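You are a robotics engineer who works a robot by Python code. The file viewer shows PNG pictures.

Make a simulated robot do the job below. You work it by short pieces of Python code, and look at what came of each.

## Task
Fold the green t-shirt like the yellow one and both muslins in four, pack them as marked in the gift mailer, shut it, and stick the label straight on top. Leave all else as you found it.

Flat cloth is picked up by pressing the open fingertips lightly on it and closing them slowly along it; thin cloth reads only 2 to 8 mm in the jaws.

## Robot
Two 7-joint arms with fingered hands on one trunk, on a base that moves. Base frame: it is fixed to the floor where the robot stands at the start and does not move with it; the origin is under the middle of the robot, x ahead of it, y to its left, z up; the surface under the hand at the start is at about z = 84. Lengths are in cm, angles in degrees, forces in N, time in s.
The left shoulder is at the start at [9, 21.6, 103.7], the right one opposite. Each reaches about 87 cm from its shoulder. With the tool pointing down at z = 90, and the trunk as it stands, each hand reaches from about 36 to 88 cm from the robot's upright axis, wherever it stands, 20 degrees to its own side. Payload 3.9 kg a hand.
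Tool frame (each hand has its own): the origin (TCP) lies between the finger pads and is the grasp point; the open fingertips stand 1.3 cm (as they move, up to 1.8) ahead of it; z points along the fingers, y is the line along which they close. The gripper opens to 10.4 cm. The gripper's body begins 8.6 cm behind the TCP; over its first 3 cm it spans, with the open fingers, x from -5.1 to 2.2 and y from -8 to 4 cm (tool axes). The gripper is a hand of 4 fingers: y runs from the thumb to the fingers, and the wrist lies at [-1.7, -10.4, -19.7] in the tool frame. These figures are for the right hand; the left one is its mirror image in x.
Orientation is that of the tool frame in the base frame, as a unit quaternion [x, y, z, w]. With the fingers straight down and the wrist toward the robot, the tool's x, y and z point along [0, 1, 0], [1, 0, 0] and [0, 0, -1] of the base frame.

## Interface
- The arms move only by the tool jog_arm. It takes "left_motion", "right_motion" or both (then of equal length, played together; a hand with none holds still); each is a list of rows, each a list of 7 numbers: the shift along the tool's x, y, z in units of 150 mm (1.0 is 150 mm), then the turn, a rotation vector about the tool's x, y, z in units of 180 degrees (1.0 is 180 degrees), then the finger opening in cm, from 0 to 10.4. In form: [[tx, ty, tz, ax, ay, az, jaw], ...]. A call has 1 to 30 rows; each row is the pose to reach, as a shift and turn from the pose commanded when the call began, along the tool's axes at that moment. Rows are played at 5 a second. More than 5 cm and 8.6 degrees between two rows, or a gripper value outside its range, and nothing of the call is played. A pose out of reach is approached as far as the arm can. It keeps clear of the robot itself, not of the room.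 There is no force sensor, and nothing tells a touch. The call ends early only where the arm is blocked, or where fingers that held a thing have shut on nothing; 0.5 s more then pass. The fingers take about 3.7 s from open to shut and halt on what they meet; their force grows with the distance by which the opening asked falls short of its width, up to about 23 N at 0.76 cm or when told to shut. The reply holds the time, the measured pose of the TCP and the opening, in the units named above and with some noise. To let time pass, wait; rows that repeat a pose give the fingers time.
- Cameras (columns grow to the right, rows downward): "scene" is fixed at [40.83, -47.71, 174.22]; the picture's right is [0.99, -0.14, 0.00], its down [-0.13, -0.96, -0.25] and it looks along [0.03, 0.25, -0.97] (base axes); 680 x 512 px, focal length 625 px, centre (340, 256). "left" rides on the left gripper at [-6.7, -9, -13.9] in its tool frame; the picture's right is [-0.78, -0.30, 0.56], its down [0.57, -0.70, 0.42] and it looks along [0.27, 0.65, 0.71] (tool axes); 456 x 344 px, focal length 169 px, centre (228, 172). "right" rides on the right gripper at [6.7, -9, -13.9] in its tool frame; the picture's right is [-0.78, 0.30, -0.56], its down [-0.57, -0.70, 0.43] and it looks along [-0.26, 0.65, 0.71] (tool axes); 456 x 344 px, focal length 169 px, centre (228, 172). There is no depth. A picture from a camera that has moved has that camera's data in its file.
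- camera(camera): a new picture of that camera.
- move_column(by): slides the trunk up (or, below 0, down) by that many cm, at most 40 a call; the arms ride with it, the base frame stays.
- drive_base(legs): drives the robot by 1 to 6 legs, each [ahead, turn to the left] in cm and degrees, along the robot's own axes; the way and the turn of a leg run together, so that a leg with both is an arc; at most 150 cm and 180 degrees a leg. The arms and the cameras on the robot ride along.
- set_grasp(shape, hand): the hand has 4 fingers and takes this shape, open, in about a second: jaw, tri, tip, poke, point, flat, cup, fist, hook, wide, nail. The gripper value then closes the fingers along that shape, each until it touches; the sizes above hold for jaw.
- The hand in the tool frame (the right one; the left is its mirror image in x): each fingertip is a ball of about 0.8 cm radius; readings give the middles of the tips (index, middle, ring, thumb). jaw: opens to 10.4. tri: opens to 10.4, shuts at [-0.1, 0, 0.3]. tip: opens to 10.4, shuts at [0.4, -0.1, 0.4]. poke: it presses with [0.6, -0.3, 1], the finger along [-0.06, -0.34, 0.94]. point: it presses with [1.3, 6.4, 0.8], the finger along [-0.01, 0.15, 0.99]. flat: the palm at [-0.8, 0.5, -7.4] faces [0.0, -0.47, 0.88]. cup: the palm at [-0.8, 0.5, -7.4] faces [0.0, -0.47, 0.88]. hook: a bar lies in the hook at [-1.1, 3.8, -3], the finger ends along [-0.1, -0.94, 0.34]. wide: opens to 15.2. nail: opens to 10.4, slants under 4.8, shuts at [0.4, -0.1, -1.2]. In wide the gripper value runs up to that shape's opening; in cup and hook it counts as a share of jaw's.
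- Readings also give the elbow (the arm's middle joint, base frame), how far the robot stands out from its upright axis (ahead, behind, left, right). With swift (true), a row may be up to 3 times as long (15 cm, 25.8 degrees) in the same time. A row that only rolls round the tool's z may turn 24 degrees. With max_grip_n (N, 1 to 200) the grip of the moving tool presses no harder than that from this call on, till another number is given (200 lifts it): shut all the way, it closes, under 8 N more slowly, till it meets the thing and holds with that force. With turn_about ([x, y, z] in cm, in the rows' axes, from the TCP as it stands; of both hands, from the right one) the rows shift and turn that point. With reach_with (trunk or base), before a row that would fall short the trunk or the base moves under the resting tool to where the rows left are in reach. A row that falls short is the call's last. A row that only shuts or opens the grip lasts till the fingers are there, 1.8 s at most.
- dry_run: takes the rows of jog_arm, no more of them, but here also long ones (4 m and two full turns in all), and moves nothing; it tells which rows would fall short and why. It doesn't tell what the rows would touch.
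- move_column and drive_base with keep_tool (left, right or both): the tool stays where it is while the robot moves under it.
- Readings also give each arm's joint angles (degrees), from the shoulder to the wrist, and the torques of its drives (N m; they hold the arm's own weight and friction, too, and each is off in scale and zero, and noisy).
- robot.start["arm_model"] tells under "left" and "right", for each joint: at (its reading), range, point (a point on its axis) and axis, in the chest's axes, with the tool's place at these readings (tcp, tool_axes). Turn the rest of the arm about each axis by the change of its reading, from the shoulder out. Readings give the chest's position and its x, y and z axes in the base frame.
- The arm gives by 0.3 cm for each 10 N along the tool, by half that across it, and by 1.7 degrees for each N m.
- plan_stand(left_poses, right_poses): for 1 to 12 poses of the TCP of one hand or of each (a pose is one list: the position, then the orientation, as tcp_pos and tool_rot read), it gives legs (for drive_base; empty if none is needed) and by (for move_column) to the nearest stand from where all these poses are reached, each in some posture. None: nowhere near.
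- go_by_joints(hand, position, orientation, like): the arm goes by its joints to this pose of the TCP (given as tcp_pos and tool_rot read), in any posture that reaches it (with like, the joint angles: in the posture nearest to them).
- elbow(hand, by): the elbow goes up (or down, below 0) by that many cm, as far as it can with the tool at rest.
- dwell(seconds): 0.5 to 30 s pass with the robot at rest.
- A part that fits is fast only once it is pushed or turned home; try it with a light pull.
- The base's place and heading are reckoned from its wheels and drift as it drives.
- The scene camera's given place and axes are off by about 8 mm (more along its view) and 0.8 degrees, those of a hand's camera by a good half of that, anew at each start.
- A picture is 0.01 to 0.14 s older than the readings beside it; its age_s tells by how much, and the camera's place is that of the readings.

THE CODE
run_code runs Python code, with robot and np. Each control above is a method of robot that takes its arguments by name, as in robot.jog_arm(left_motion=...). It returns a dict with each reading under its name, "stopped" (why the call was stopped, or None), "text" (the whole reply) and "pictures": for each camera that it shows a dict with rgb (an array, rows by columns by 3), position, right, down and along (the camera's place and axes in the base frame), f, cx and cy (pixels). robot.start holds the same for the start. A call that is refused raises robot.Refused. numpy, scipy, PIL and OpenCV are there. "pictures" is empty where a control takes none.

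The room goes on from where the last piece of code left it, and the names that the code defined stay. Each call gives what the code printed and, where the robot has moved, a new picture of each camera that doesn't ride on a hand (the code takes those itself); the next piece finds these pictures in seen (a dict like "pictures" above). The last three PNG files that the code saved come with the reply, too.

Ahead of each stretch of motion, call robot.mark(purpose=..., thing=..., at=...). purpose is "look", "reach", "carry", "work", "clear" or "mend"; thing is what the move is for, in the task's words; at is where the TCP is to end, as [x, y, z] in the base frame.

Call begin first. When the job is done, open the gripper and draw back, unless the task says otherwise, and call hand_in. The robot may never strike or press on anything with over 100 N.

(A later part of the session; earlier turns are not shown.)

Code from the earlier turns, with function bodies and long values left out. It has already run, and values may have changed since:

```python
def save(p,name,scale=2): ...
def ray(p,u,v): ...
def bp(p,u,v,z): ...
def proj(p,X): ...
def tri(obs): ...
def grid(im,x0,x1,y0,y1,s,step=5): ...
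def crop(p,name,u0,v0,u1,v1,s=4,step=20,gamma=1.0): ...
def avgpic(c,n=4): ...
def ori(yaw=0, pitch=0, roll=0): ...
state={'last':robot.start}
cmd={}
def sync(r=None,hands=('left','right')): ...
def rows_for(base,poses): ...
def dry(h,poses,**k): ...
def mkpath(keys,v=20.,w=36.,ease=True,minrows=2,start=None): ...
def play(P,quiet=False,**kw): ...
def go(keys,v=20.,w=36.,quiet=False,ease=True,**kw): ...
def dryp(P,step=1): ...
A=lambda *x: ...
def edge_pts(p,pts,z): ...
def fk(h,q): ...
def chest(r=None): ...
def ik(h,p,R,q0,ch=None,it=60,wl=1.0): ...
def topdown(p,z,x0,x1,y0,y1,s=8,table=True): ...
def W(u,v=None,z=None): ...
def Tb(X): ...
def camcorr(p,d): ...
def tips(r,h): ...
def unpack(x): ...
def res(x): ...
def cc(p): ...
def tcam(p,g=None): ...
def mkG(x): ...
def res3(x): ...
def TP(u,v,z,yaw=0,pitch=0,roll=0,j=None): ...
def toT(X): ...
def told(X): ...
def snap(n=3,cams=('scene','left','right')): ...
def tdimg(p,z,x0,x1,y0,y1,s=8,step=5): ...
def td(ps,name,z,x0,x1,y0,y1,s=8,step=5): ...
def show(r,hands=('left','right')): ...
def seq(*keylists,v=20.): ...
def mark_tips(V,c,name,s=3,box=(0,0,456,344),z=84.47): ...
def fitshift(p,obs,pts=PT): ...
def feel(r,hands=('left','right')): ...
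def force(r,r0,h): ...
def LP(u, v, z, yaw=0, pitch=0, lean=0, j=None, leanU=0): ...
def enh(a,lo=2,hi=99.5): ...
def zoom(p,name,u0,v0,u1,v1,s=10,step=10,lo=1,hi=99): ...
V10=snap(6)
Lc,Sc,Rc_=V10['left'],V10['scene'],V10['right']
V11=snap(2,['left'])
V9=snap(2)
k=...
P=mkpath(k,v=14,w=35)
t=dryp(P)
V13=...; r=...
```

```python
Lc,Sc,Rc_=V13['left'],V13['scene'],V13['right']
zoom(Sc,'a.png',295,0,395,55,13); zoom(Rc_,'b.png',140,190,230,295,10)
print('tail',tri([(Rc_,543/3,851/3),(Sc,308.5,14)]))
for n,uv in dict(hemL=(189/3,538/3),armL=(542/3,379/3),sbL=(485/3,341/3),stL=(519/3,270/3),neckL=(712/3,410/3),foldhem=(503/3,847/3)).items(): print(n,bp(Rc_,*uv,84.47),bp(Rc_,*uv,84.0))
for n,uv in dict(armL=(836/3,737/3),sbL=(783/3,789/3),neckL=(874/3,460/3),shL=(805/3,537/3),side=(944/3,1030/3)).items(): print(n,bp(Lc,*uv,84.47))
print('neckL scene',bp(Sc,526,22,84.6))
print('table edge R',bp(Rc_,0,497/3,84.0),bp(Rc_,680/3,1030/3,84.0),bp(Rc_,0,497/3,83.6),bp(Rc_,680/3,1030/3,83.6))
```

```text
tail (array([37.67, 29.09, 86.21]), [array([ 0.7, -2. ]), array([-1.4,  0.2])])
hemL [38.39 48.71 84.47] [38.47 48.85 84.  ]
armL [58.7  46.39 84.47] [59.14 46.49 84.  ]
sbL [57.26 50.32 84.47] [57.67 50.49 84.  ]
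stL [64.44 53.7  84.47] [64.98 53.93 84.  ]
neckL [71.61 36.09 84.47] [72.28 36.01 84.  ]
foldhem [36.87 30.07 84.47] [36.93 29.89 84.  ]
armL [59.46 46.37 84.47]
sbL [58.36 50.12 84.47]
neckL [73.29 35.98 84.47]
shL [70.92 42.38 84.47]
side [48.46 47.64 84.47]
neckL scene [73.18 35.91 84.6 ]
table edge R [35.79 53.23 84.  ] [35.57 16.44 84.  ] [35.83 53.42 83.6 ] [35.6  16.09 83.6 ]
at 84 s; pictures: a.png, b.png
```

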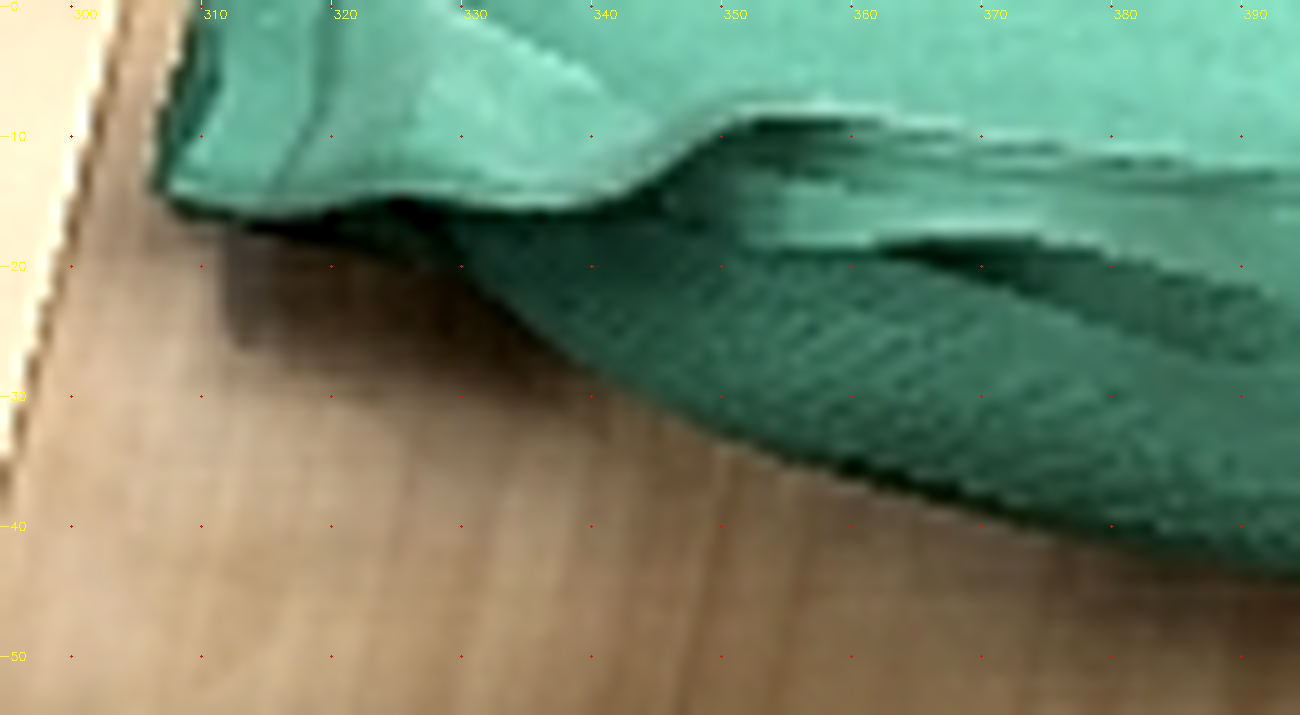

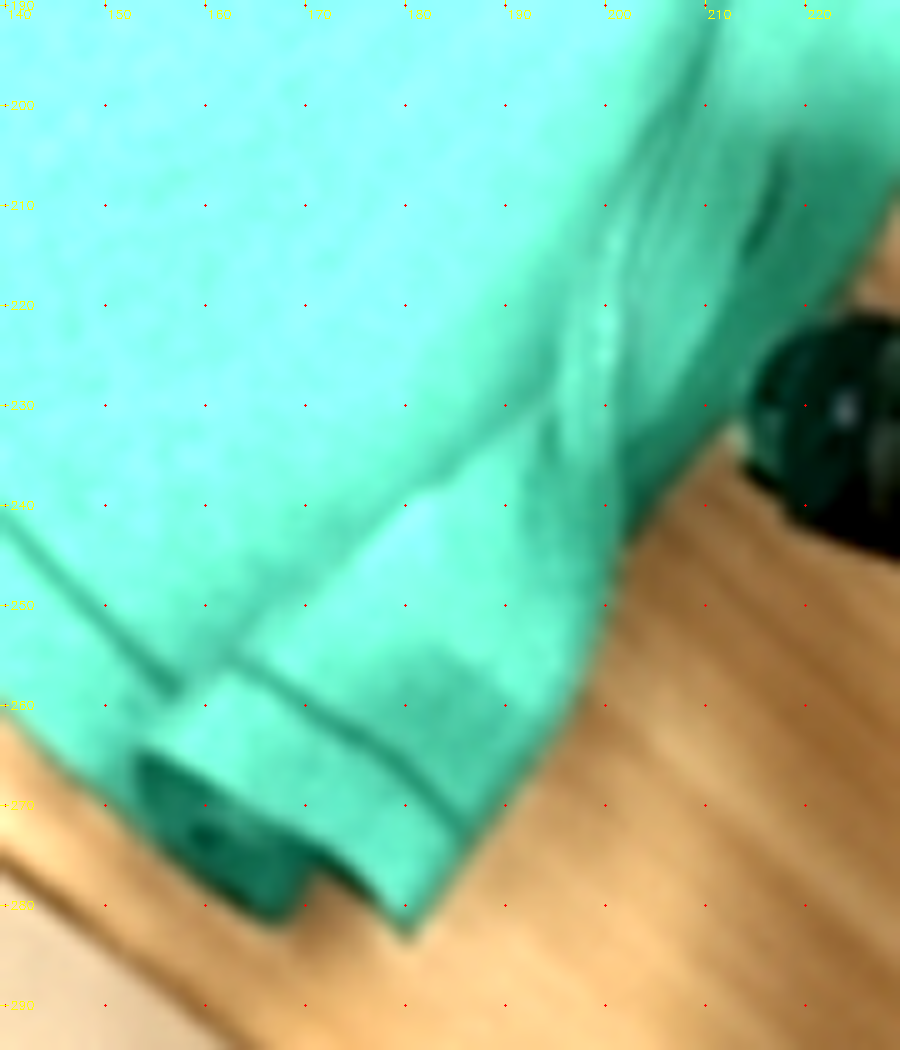

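```python
robot.mark(purpose='mend',thing='green t-shirt, right hem corner',at=told([39.8,37,86.4]))
r=robot.set_grasp(shape='tip',hand='right'); state['last']=r; cmd['right']=(cmd['right'][0],cmd['right'][1],10.4)
k=[dict(right=LP(41.5,27.5,92,5,0,-8,5),left=LP(63,49,96,12,0,0,3.0),t=1.9),
   dict(right=LP(39.8,25.8,86.1,0,0,-15,2.4),left=LP(63.6,51.3,91,22,0,0,3.0),t=1.1),
   dict(right=LP(39.8,31,86.1,0,0,-15,2.4),left=LP(63.8,52,88.5,25,0,0,3.0),v=7),
   dict(right=LP(39.9,36.5,86.4,0,0,-10,2.4),left=LP(63.8,52.1,87.3,25,0,0,3.0),v=7),
   dict(right=LP(40.4,42,87.6,-3,0,-4,2.8),v=10),
   dict(right=LP(40.9,47.2,87.2,-5,0,0,3.0),v=10)]
P=mkpath(k,v=14,w=35); t=dryp(P); print(len(P['left']),t)
if t.startswith('every'):
    r=play(P)
    V14=snap(3)
    mark_tips(V14,'left','a.png');mark_tips(V14,'right','b.png');td([V14['scene'],V14['left'],V14['right']],'c.png',84.6,32,82,20,60,12)
```

```text
30 every row is in reach
left fingertips at the last pose, as now bent (base frame): [[80.3, 27.5, 86.9], [77.2, 29.2, 91.9], [76.7, 31.1, 92.7], [75.1, 28.0, 87.0]]
right fingertips at the last pose, as now bent (base frame): [[60.3, 29.8, 86.9], [53.7, 30.3, 91.6], [52.6, 28.6, 92.5], [49.0, 33.6, 87.1]]
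left tcp [63.78 52.03 87.37] err [-0.02 -0.07  0.07] rot [-0.2 -0.2  0.2] gap 3.01 elbow [ 29.  68. 123.] q [91.4, 57.0, -103.7, 79.0, -111.9, 53.3, -100.7]
right tcp [40.87 47.11 87.22] err [-0.03 -0.09  0.02] rot [-0.2  0.   0. ] gap 2.86 elbow [ 34.  13. 116.] q [89.9, 14.4, -95.5, 106.4, 49.4, -87.5, 123.2]
t 92.0 stopped None chest [ -3.44  30.18 116.15]
at 92 s; pictures: scene, a.png, b.png, c.png
```

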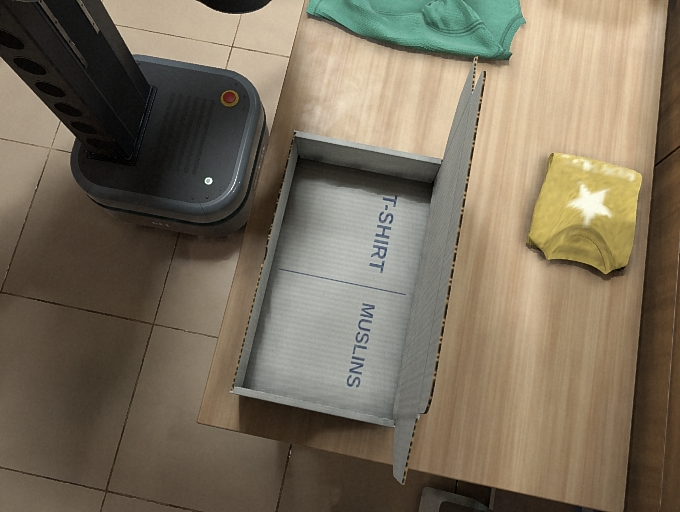

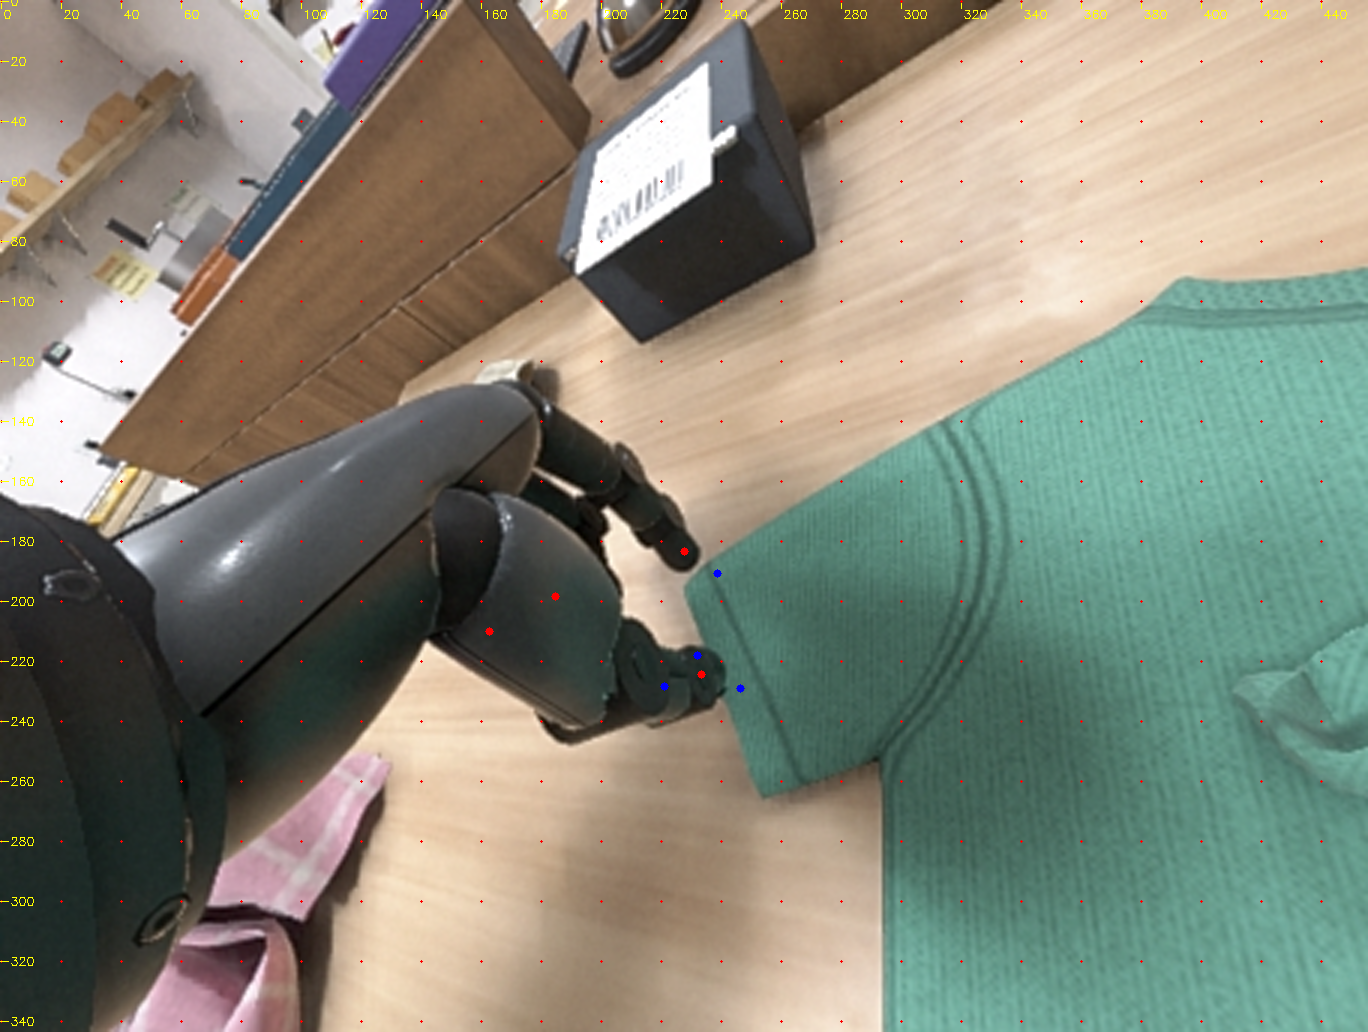

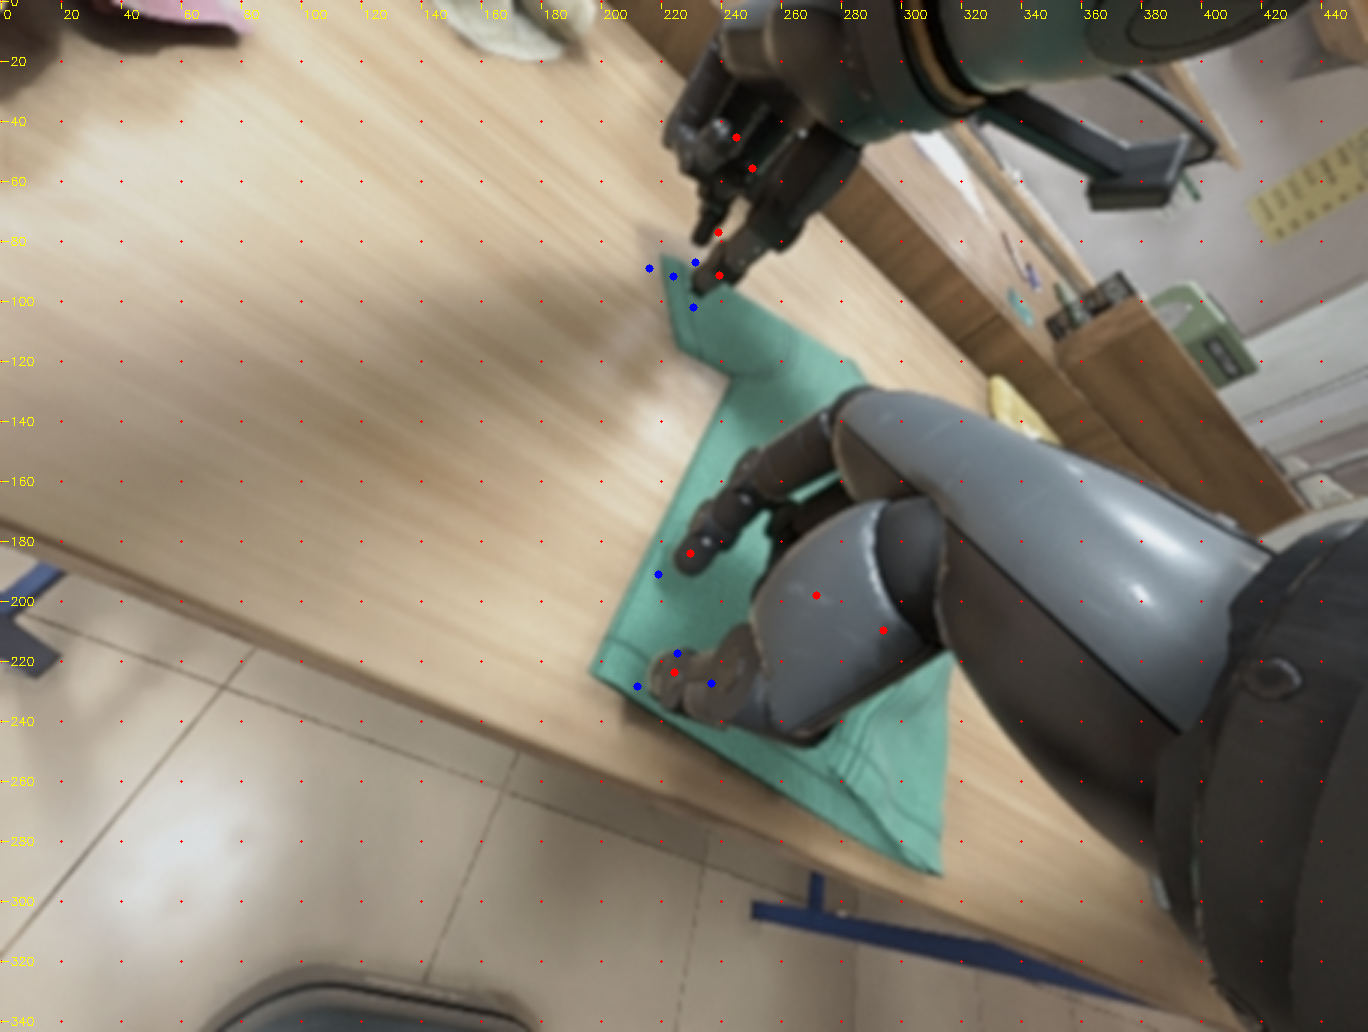

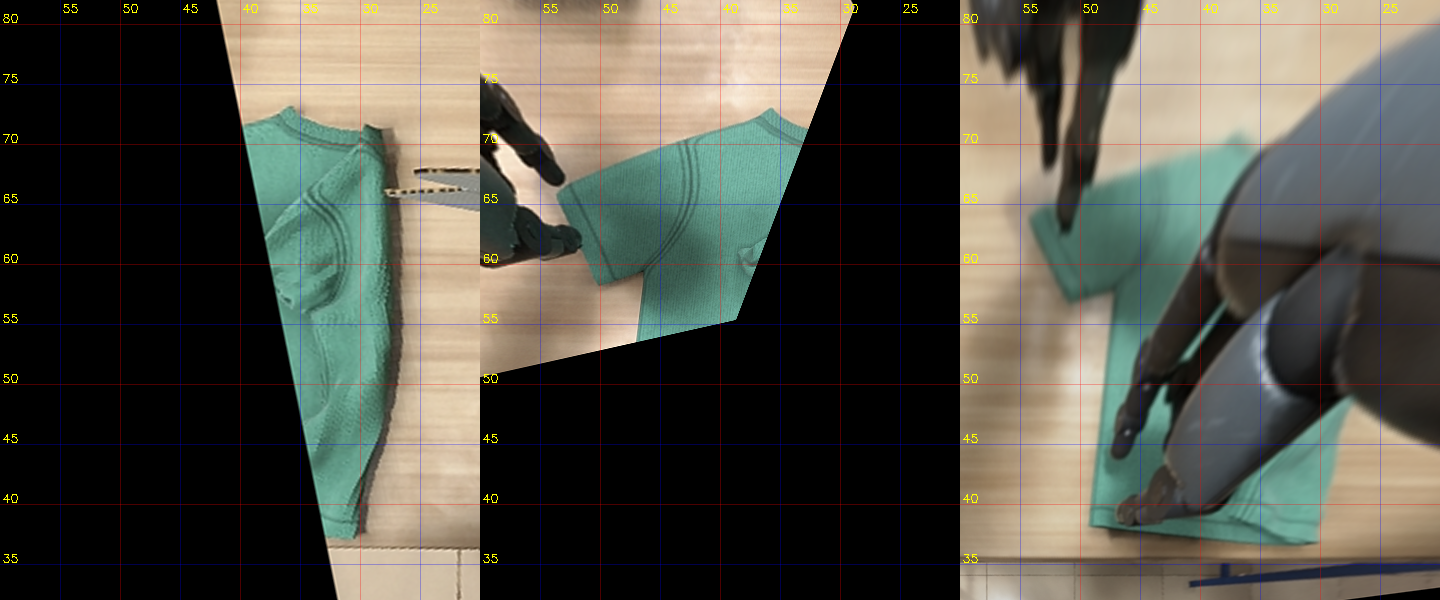

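```python
rfree=state['last']
robot.mark(purpose='reach',thing='green t-shirt, left sleeve corner and hem corner',at=told([63.9,51.9,85.4]))
r=go([dict(left=LP(63.95,51.9,85.4,22,1,0,3.0),right=LP(40.7,48.0,85.0,-5,1,0,3.0))],v=4,quiet=True); feel(r)
for h in ('left','right'): print(h,force(r,rfree,h))
```

```text
left z 85.53 err 0.13 rot [-0.1 -0.   0.1] gap 2.99 [[-0.95, 2.23, 0.43], [1.16, -0.36, -4.56], [2.96, -0.72, -5.38], [-0.03, -2.4, 0.26]] [15.52, 3.89, 4.82, -1.16, 0.26, -0.04, 0.01]
right z 85.02 err 0.02 rot [-0.2 -0.2  0. ] gap 2.87 [[0.91, 2.25, 0.44], [-1.11, -0.33, -4.59], [-2.97, -0.64, -5.44], [-0.03, -2.32, 0.29]] [13.3, 3.24, 8.64, 0.98, -1.31, -0.46, -0.1]
left [ 1.19 -0.51  0.99]
right [0.13 0.16 0.18]
at 93 s; pictures: scene
```

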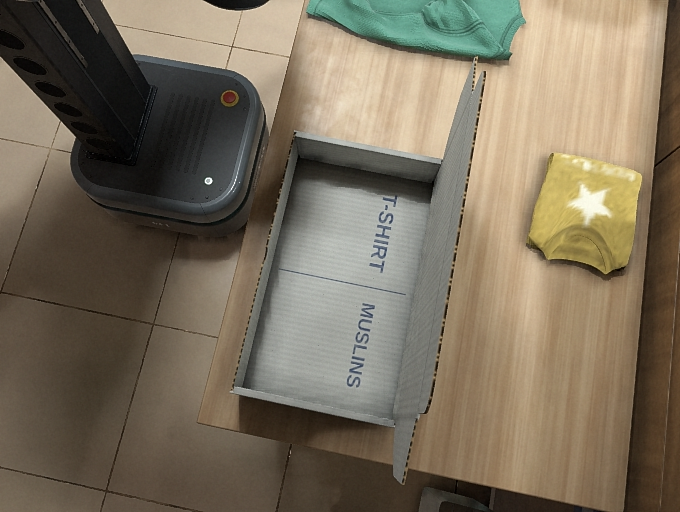

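```python
r=go([dict(left=LP(63.95,51.9,85.3,22,2.5,0,3.0),right=LP(40.7,48.0,84.7,-5,2.5,0,3.0))],v=4,quiet=True); feel(r)
for h in ('left','right'): print(h,force(r,rfree,h))
ez=r['right_tcp_pos'][2]-cmd['right'][0][2]
zr=84.7 if ez>0.12 else (84.55 if ez>0.05 else None)
if zr:
    robot.mark(purpose='work',thing='green t-shirt, pinch the left side',at=told([63.6,51.8,85.3]))
    r=go([dict(left=LP(63.95,51.9,85.3,22,2.5,0,3.0),right=LP(40.7,48.0,zr,-5,2.5,0,3.0),t=0.2),dict(left=LP(63.6,51.8,85.25,22,4,0,0),right=LP(41.1,48.0,zr-0.05,-5,4,0,0),t=1.8),dict(left=(None,None,0),right=(None,None,0),t=0.4)],ease=False,quiet=True,max_grip_n=9); feel(r)
    V5=snap(2)
    zoom(V5['left'],'a.png',160,140,320,290,6);zoom(V5['right'],'b.png',160,140,320,290,6)
```

```text
left z 85.56 err 0.26 rot [ 0.3 -0.3 -0. ] gap 3.01 [[-0.95, 2.23, 0.43], [1.16, -0.36, -4.56], [2.96, -0.72, -5.38], [-0.02, -2.35, 0.39]] [14.89, 3.56, 4.88, -1.63, 0.27, -0.02, -0.04]
right z 84.91 err 0.21 rot [-0.   0.3 -0.1] gap 2.99 [[0.91, 2.25, 0.44], [-1.11, -0.33, -4.59], [-2.97, -0.64, -5.44], [-0.03, -2.32, 0.29]] [11.69, 2.79, 7.34, 0.96, -0.83, -0.33, -0.09]
left [ 0.96 -0.66  1.62]
right [-0.23  0.2   3.76]
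left z 85.42 err 0.17 rot [ 0.3 -0.1 -0. ] gap 0.82 [[-0.63, 0.63, 0.33], [1.06, -0.38, -5.68], [3.03, -0.49, -6.43], [-0.05, -0.75, 0.09]] [14.79, 3.64, 4.7, -1.24, 0.1, 0.08, -0.06]
right z 84.67 err 0.02 rot [ 0.1  0.2 -0.1] gap 0.7 [[0.71, 0.27, 0.05], [-1.11, -0.2, -5.67], [-3.03, -0.4, -6.43], [-0.13, -0.47, 0.08]] [12.9, 2.66, 8.25, 0.61, -1.06, -0.48, -0.16]
at 98 s; pictures: scene, a.png, b.png
```

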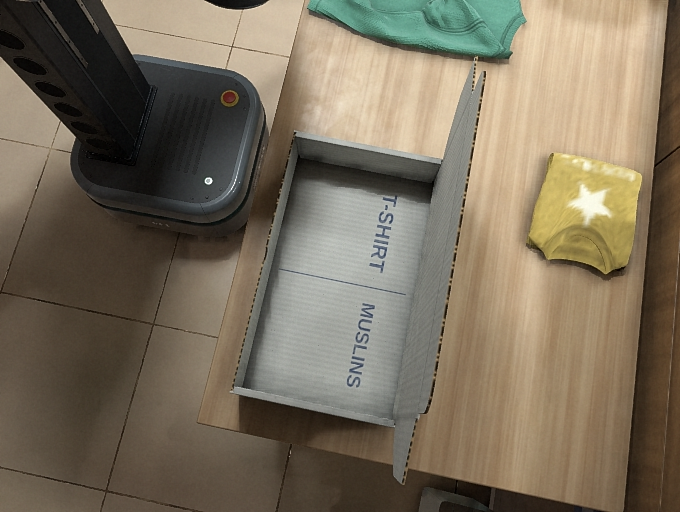

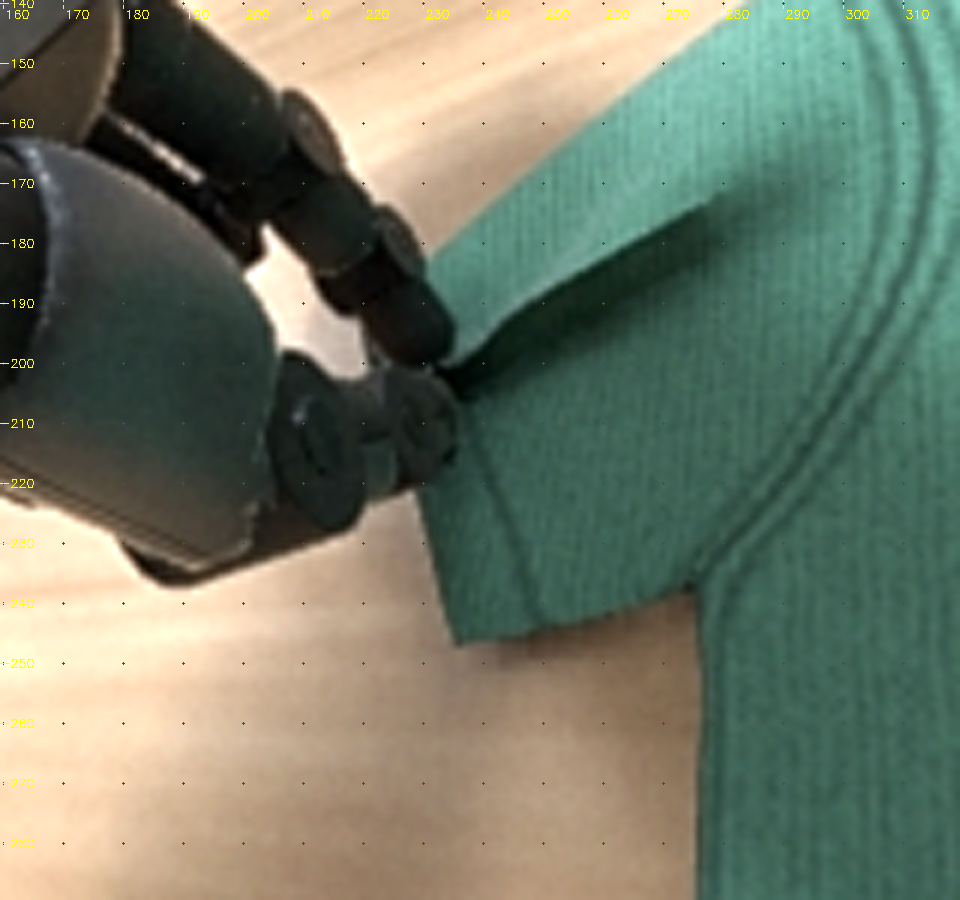

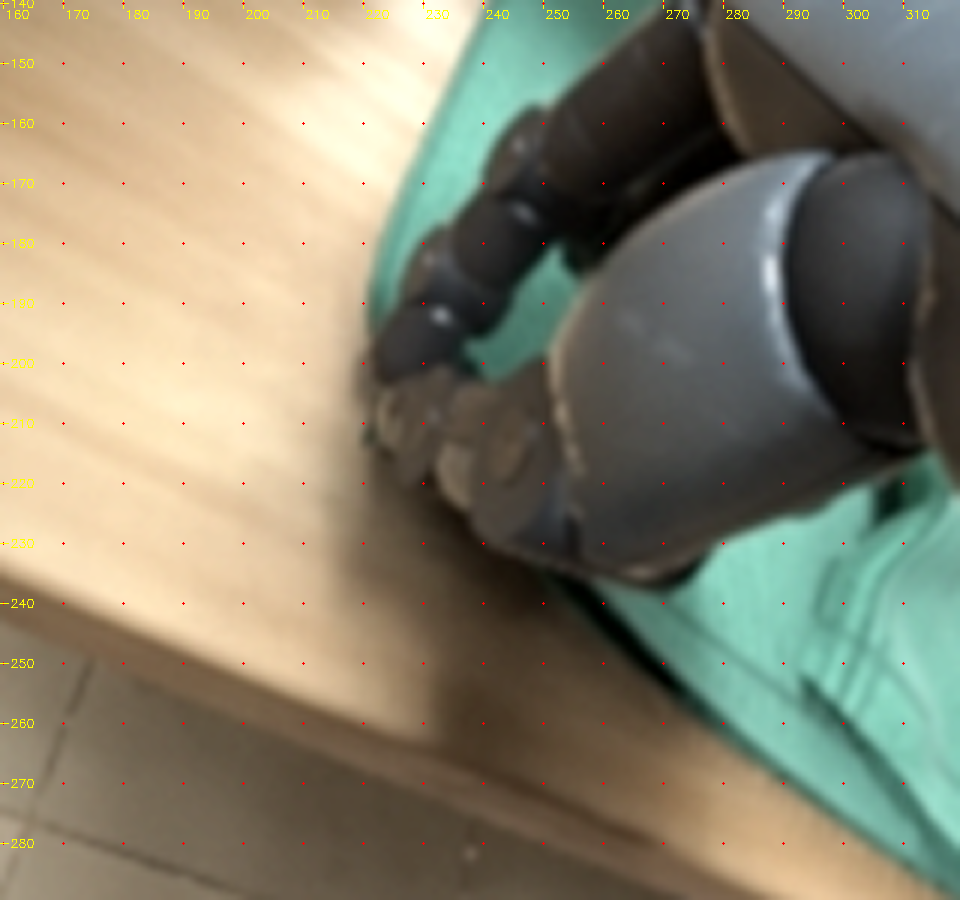

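```python
robot.mark(purpose='work',thing='green t-shirt, fold the left side in',at=told([62.6,33,87]))
k=[dict(left=LP(63.6,50.8,88.5,20,3,-3,0),right=LP(41.0,47.4,86.3,-5,3,-8,0))]
r=go(k,v=6,quiet=True); feel(r)
V5=snap(2)
zoom(V5['left'],'a.png',160,140,320,290,6);zoom(V5['right'],'b.png',160,60,320,290,5)
```

```text
STOPPED time_s: 99.5
left_tcp_pos: [77.12, 26.99, 88.51]
left_tool_rot: [0.702, 0.711, 0.043, 0.007]
left_finger_gap: 0.75
left_shape: tip
left_fingertips: [[-0.74, 0.65, 0.11], [1.06, -0.38, -5.68], [3.03, -0.49, -6.43], [0.08, -0.89, 0.18]]
left_joint angles: [94.4, 56.4, -105.2, 82.8, -116.8, 54.4, -99.4]
left_joint torques: [16.34, 3.69, 6.21, -2.38, -0.01, -0.27, -0.02]
left_elbow: [50.41, 53.58, 124.01]
right_tcp_pos: [54.66, 31.19, 86.26]
right_tool_rot: [0.839, 0.539, 0.069, -0.022]
right_finger_gap: 0.0
right_shape: tip
right_fingertips: [[0.7, 0.42, 0.38], [-1.08, -0.35, -4.71], [-2.98, -0.69, -5.58], [-0.06, -0.6, 0.24]]
right_joint angles: [88.0, 17.5, -98.7, 110.0, 40.8, -82.5, 130.8]
right_joint torques: [13.7, 2.27, 9.01, 0.99, -1.24, -0.49, -0.13]
right_elbow: [36.6, -1.01, 115.78]
left joints allow a turn about the tool's z of: [40.0, -100.0]
right joints allow a turn about the tool's z of: [70.0, -140.0]
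trunk travel left (down, up): [-61.4, 32.6]
robot x, y, heading: [6.49, 30.11, -19.1]
stands out: [71.0, 24.0, 45.0, 29.0]
chest position: [7.06, 29.76, 116.1]
chest axes: [[0.9457, -0.3249, -0.0003], [0.3249, 0.9457, -0.0002], [0.0003, 0.0001, 1.0]]
stopped in row 5 (right hand): the held thing left the tool; the commanded pose is now the measured one
left z 88.51 err 0.00 rot [0. 0. 0.] gap 0.75 [[-0.74, 0.65, 0.11], [1.06, -0.38, -5.68], [3.03, -0.49, -6.43], [0.08, -0.89, 0.18]] [16.34, 3.69, 6.21, -2.38, -0.01, -0.27, -0.02]
right z 86.26 err 0.00 rot [0. 0. 0.] gap 0.0 [[0.7, 0.42, 0.38], [-1.08, -0.35, -4.71], [-2.98, -0.69, -5.58], [-0.06, -0.6, 0.24]] [13.7, 2.27, 9.01, 0.99, -1.24, -0.49, -0.13]
at 101 s; pictures: scene, a.png, b.png
```

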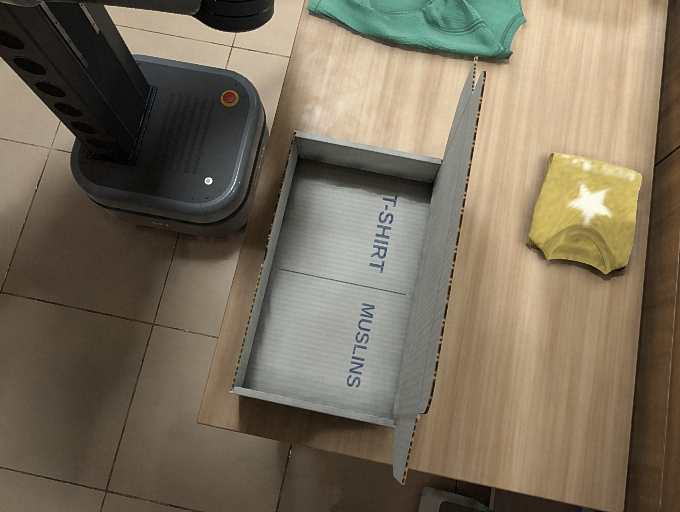

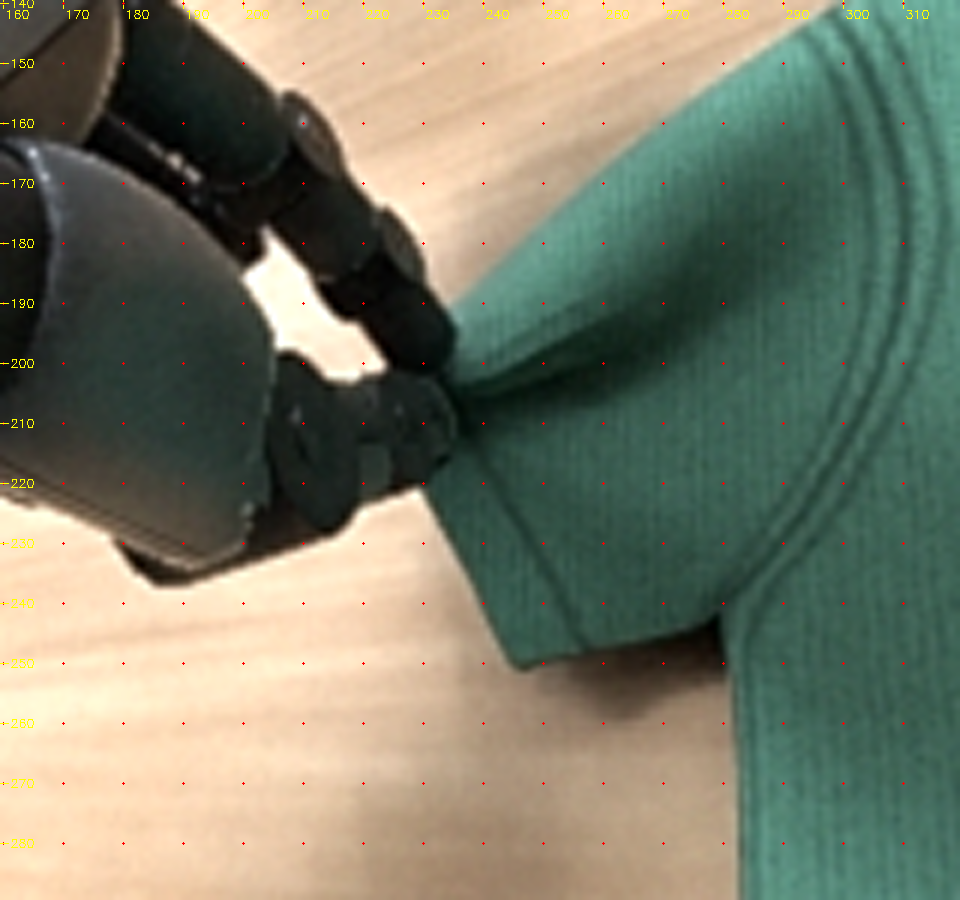

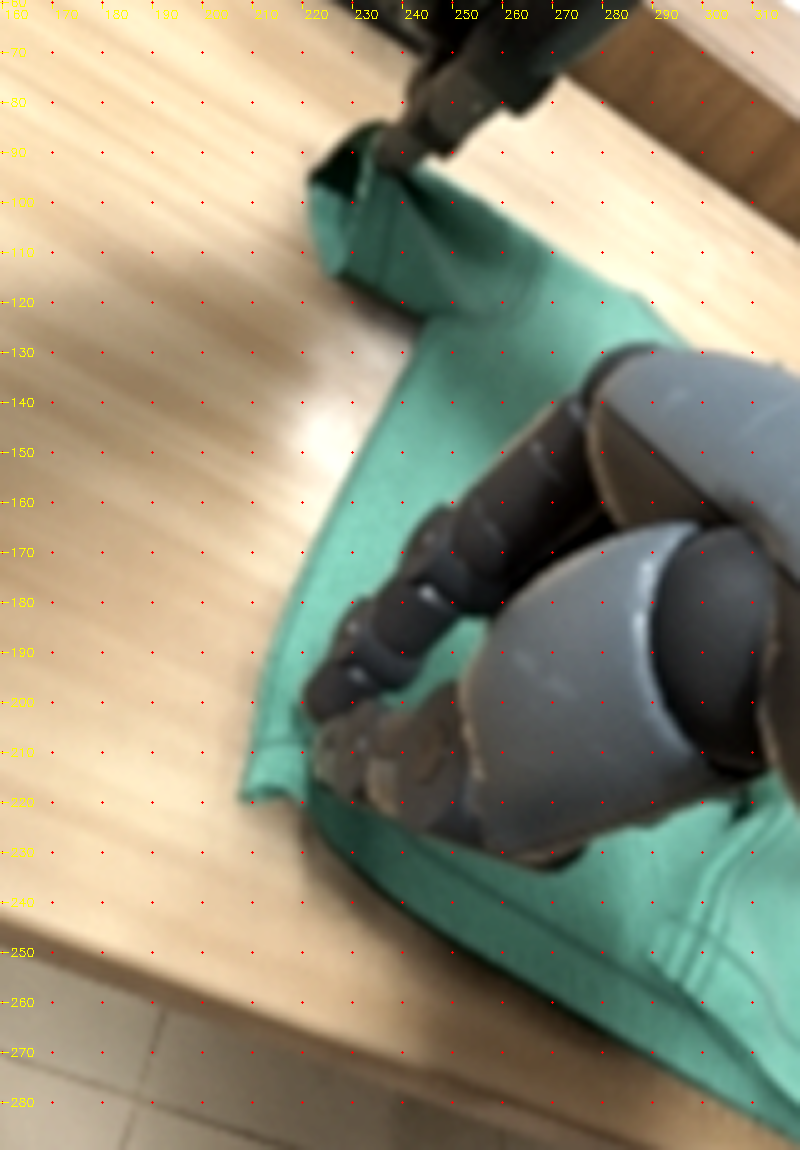

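```python
V5=snap(5); p=V5['right']
zoom(p,'a.png',180,150,330,300,7,lo=5,hi=80)
for uv in [(207.5,219),(219,220),(230,238),(260,257),(300,277),(214,185),(228,150)]: print(uv,bp(p,*uv,84.0),bp(p,*uv,85.0))
print(toT(tips(state['last'],'right')))
td([V5['scene'],V5['left'],V5['right']],'c.png',84.2,32,82,20,60,12)
```

```text
(207.5, 219) [39.36 48.9  84.  ] [38.9  49.17 85.  ]
(219, 220) [39.78 47.61 84.  ] [39.29 47.96 85.  ]
(230, 238) [38.38 45.89 84.  ] [37.98 46.34 85.  ]
(260, 257) [37.7 41.9 84. ] [37.34 42.59 85.  ]
(300, 277) [37.28 36.19 84.  ] [36.94 37.22 85.  ]
(214, 185) [43.77 49.39 84.  ] [43.04 49.63 85.  ]
(228, 150) [50.76 49.03 84.  ] [49.62 49.29 85.  ]
[[41.51 48.01 86.  ]
 [40.34 45.64 90.76]
 [39.79 43.68 91.34]
 [40.43 47.34 85.99]]
at 106 s; pictures: a.png, c.png
```

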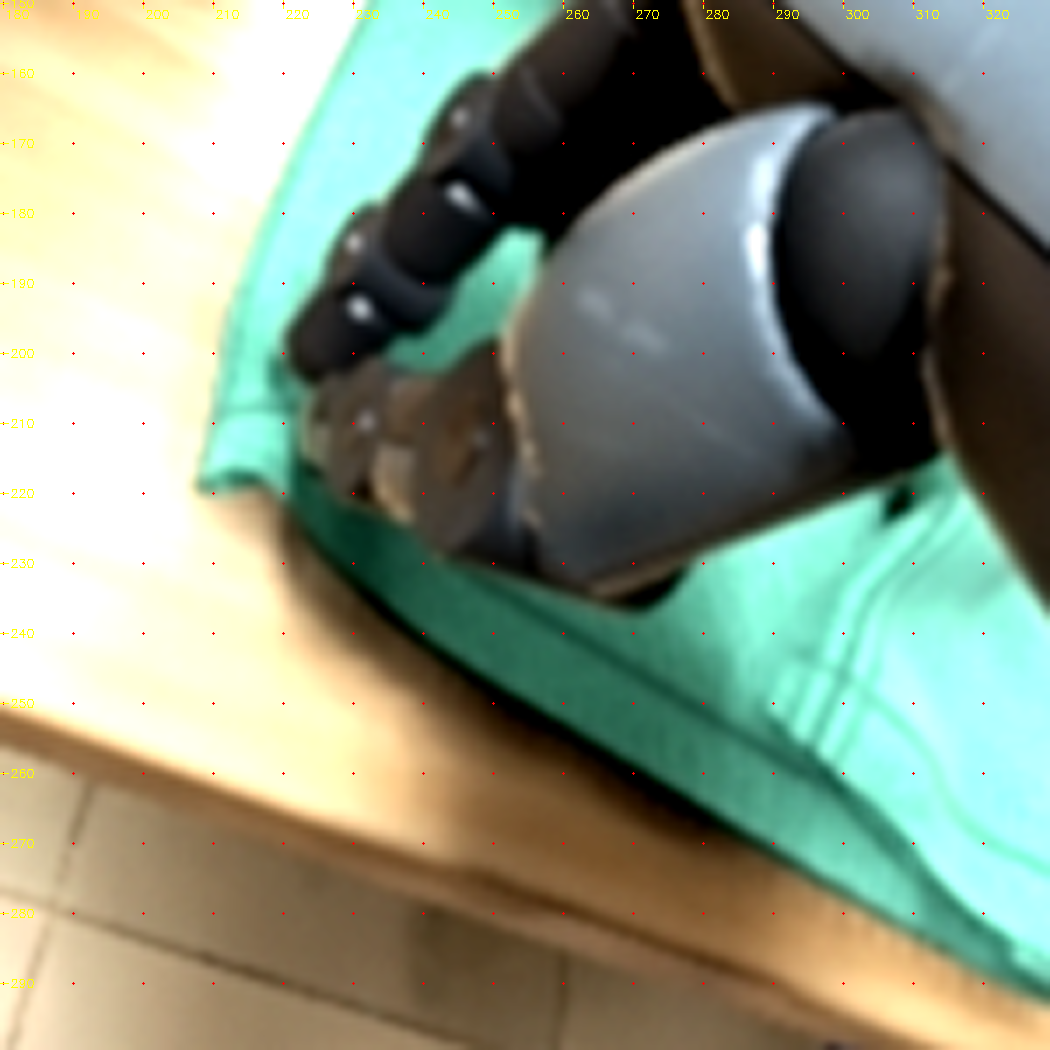

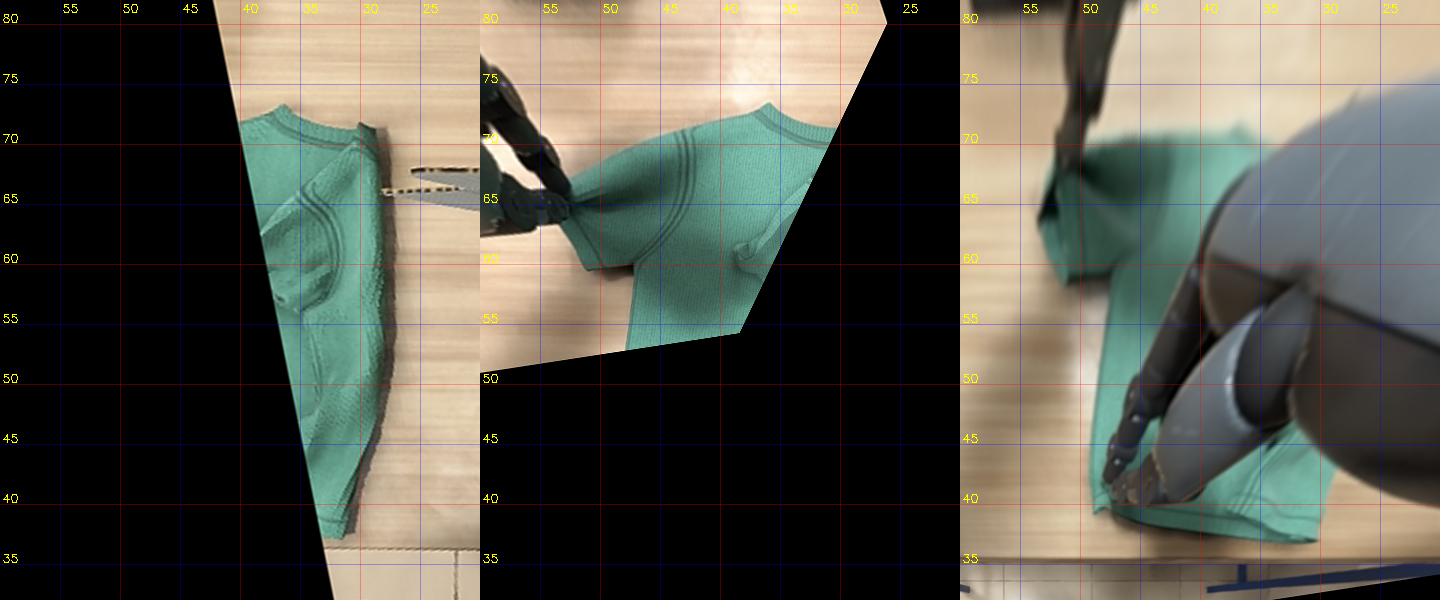

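```python
robot.mark(purpose='mend',thing='green t-shirt, left hem corner',at=told([42,47.6,84.7]))
cmd['right']=(cmd['right'][0],cmd['right'][1],0.0); cmd['left']=(cmd['left'][0],cmd['left'][1],0.0)
r=go([dict(right=LP(41.9,47.6,86.6,-5,2,0,4.1),t=1.5),dict(right=LP(41.9,47.6,84.7,-5,2,0,4.1),v=4)],quiet=True); feel(r,['right'])
r=go([dict(right=LP(41.9,47.6,84.55,-5,3,0,0),t=2.2),dict(right=(None,None,0),t=0.4)],ease=False,quiet=True,max_grip_n=12); feel(r,['right'])
V5=snap(2,['right']); zoom(V5['right'],'a.png',180,150,330,300,7,lo=5,hi=90)
```

```text
right z 84.87 err 0.17 rot [0.  0.3 0. ] gap 4.05 [[0.9, 2.7, 0.39], [-1.05, -0.22, -4.62], [-3.0, -0.76, -5.47], [0.05, -2.89, 0.34]] [12.51, 2.57, 8.04, 0.28, -0.93, -0.28, -0.16]
right z 84.72 err 0.17 rot [-0.   0.2  0. ] gap 0.94 [[0.69, 0.63, 0.21], [-1.02, -0.17, -5.76], [-2.99, -0.48, -6.37], [-0.1, -0.73, 0.09]] [12.48, 2.83, 7.52, 0.71, -0.82, -0.36, -0.13]
at 112 s; pictures: scene, a.png
```

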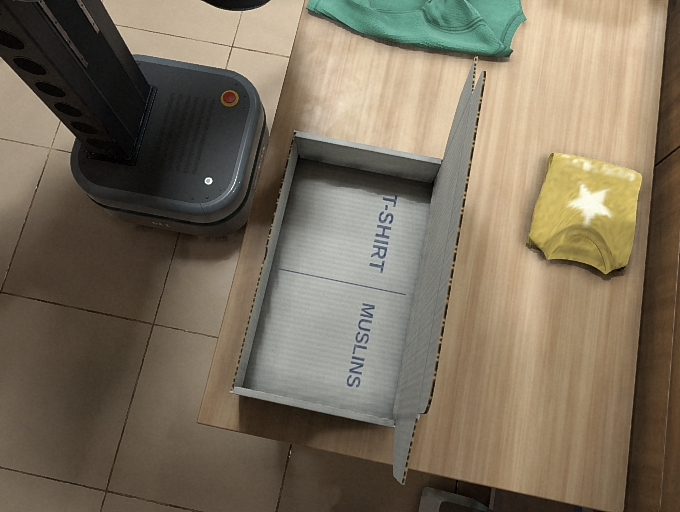

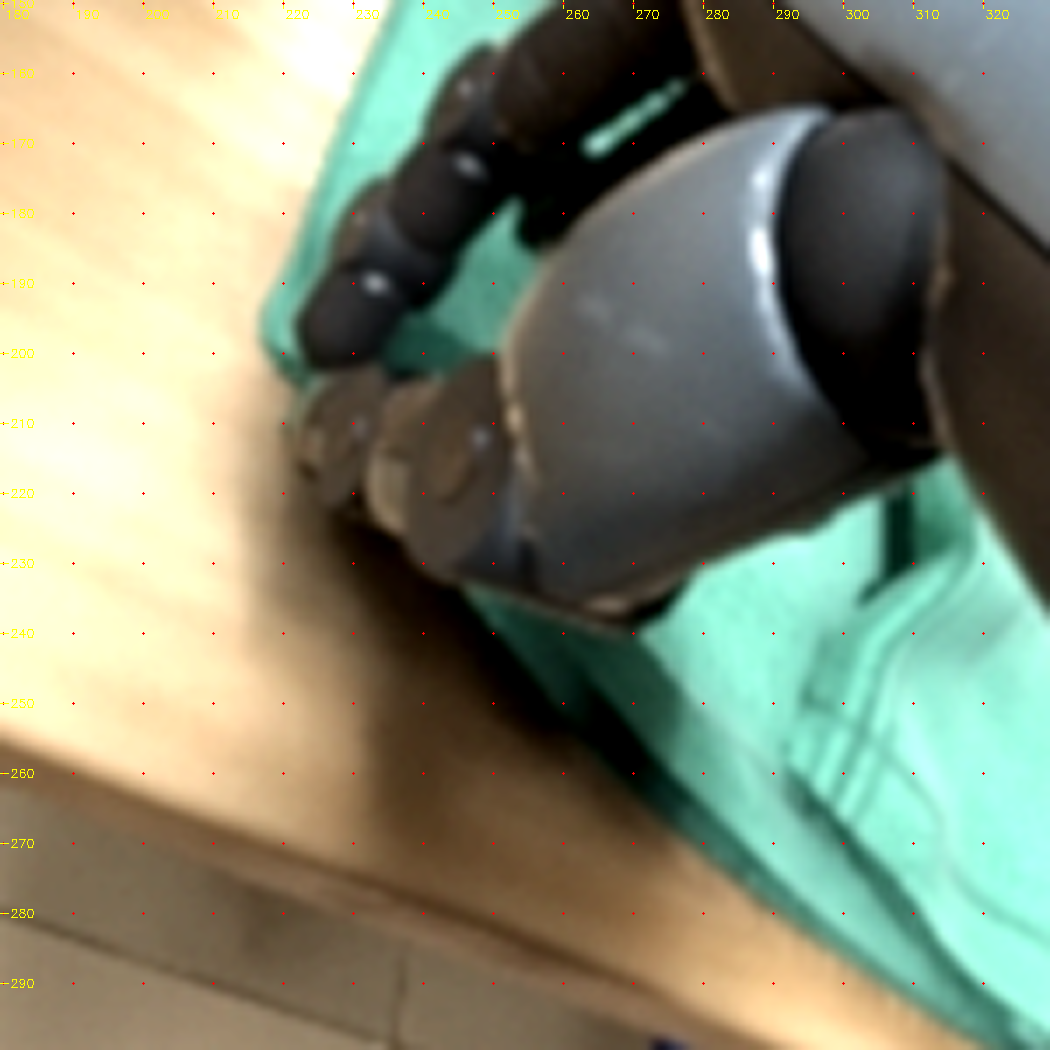

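```python
robot.mark(purpose='work',thing='green t-shirt, fold the left side in',at=told([62.6,34,87.5]))
k=[dict(left=LP(63.5,48.5,91,17,3,-6,0),right=LP(41.5,46.8,86.6,-5,3,-12,0)),
   dict(left=LP(63.2,42.2,92.8,10,3,-14,0),right=LP(41.0,44.4,87.4,-5,3,-28,0)),
   dict(left=LP(62.9,36.8,90.8,3,3,-22,0),right=LP(40.7,42.2,87.0,-5,3,-42,0)),
   dict(left=LP(62.7,34.2,87.8,0,3,-25,0),right=LP(40.5,41.0,86.0,-5,3,-50,0))]
P=mkpath(k,v=9,w=28); t=dryp(P); print(len(P['left']),t)
if t.startswith('every'):
    r=play(P)
    V15=snap(3)
    crop(V15['left'],'a.png',0,0,456,344,3,gamma=0.9);crop(V15['right'],'b.png',0,0,456,344,3,gamma=0.9);td([V15['scene'],V15['left'],V15['right']],'c.png',84.8,32,82,20,60,12)
```

```text
13 every row is in reach
left fingertips at the last pose, as now bent (base frame): [[71.1, 11.0, 87.3], [69.8, 10.6, 93.4], [70.0, 12.0, 94.8], [70.2, 12.1, 87.7]]
right fingertips at the last pose, as now bent (base frame): [[52.8, 25.8, 86.4], [49.8, 20.9, 88.9], [48.8, 19.5, 87.9], [51.4, 25.8, 85.9]]
STOPPED time_s: 113.7
left_tcp_pos: [73.92, 19.12, 92.77]
left_tool_rot: [0.756, 0.642, 0.121, -0.042]
left_finger_gap: 0.0
left_shape: tip
left_fingertips: [[-0.64, 0.33, 0.42], [1.11, -0.33, -5.1], [3.0, -0.66, -6.01], [0.09, -0.62, 0.22]]
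left_joint angles: [100.9, 44.9, -103.6, 80.5, -115.4, 64.4, -107.4]
left_joint torques: [16.75, 3.1, 5.79, -3.15, -0.07, -0.18, 0.0]
left_elbow: [50.69, 47.19, 125.88]
right_tcp_pos: [53.68, 28.52, 87.37]
right_tool_rot: [0.82, 0.52, 0.203, -0.127]
right_finger_gap: 0.92
right_shape: tip
right_fingertips: [[0.69, 0.63, 0.21], [-1.02, -0.17, -5.76], [-2.99, -0.48, -6.37], [-0.1, -0.73, 0.09]]
right_joint angles: [79.4, 33.8, -101.0, 122.1, 19.6, -69.8, 143.2]
right_joint torques: [13.4, 1.71, 8.7, 2.11, -1.2, -0.38, -0.16]
right_elbow: [32.6, -9.41, 113.79]
left joints allow a turn about the tool's z of: [40.0, -90.0]
right joints allow a turn about the tool's z of: [70.0, -140.0]
trunk travel left (down, up): [-61.4, 32.6]
robot x, y, heading: [6.49, 30.11, -19.1]
stands out: [70.0, 24.0, 39.0, 36.0]
chest position: [7.04, 29.81, 116.15]
chest axes: [[0.9457, -0.3249, -0.0002], [0.3249, 0.9457, -0.0008], [0.0004, 0.0007, 1.0]]
stopped in row 7 (left hand): the held thing left the tool; the commanded pose is now the measured one
left tcp [63.18 42.29 92.77] err [0. 0. 0.] rot [0. 0. 0.] gap 0.0 elbow [ 32.  61. 126.] q [100.9, 44.9, -103.6, 80.5, -115.4, 64.4, -107.4]
right tcp [40.97 44.47 87.37] err [0. 0. 0.] rot [0. 0. 0.] gap 0.92 elbow [ 34.   2. 114.] q [79.4, 33.8, -101.0, 122.1, 19.6, -69.8, 143.2]
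t 113.7 stopped stopped in row 7 (left hand): the held thing left the tool; the commanded pose is now the measured one chest [ -3.46  30.25 116.15]
at 114 s; pictures: scene, a.png, b.png, c.png
```

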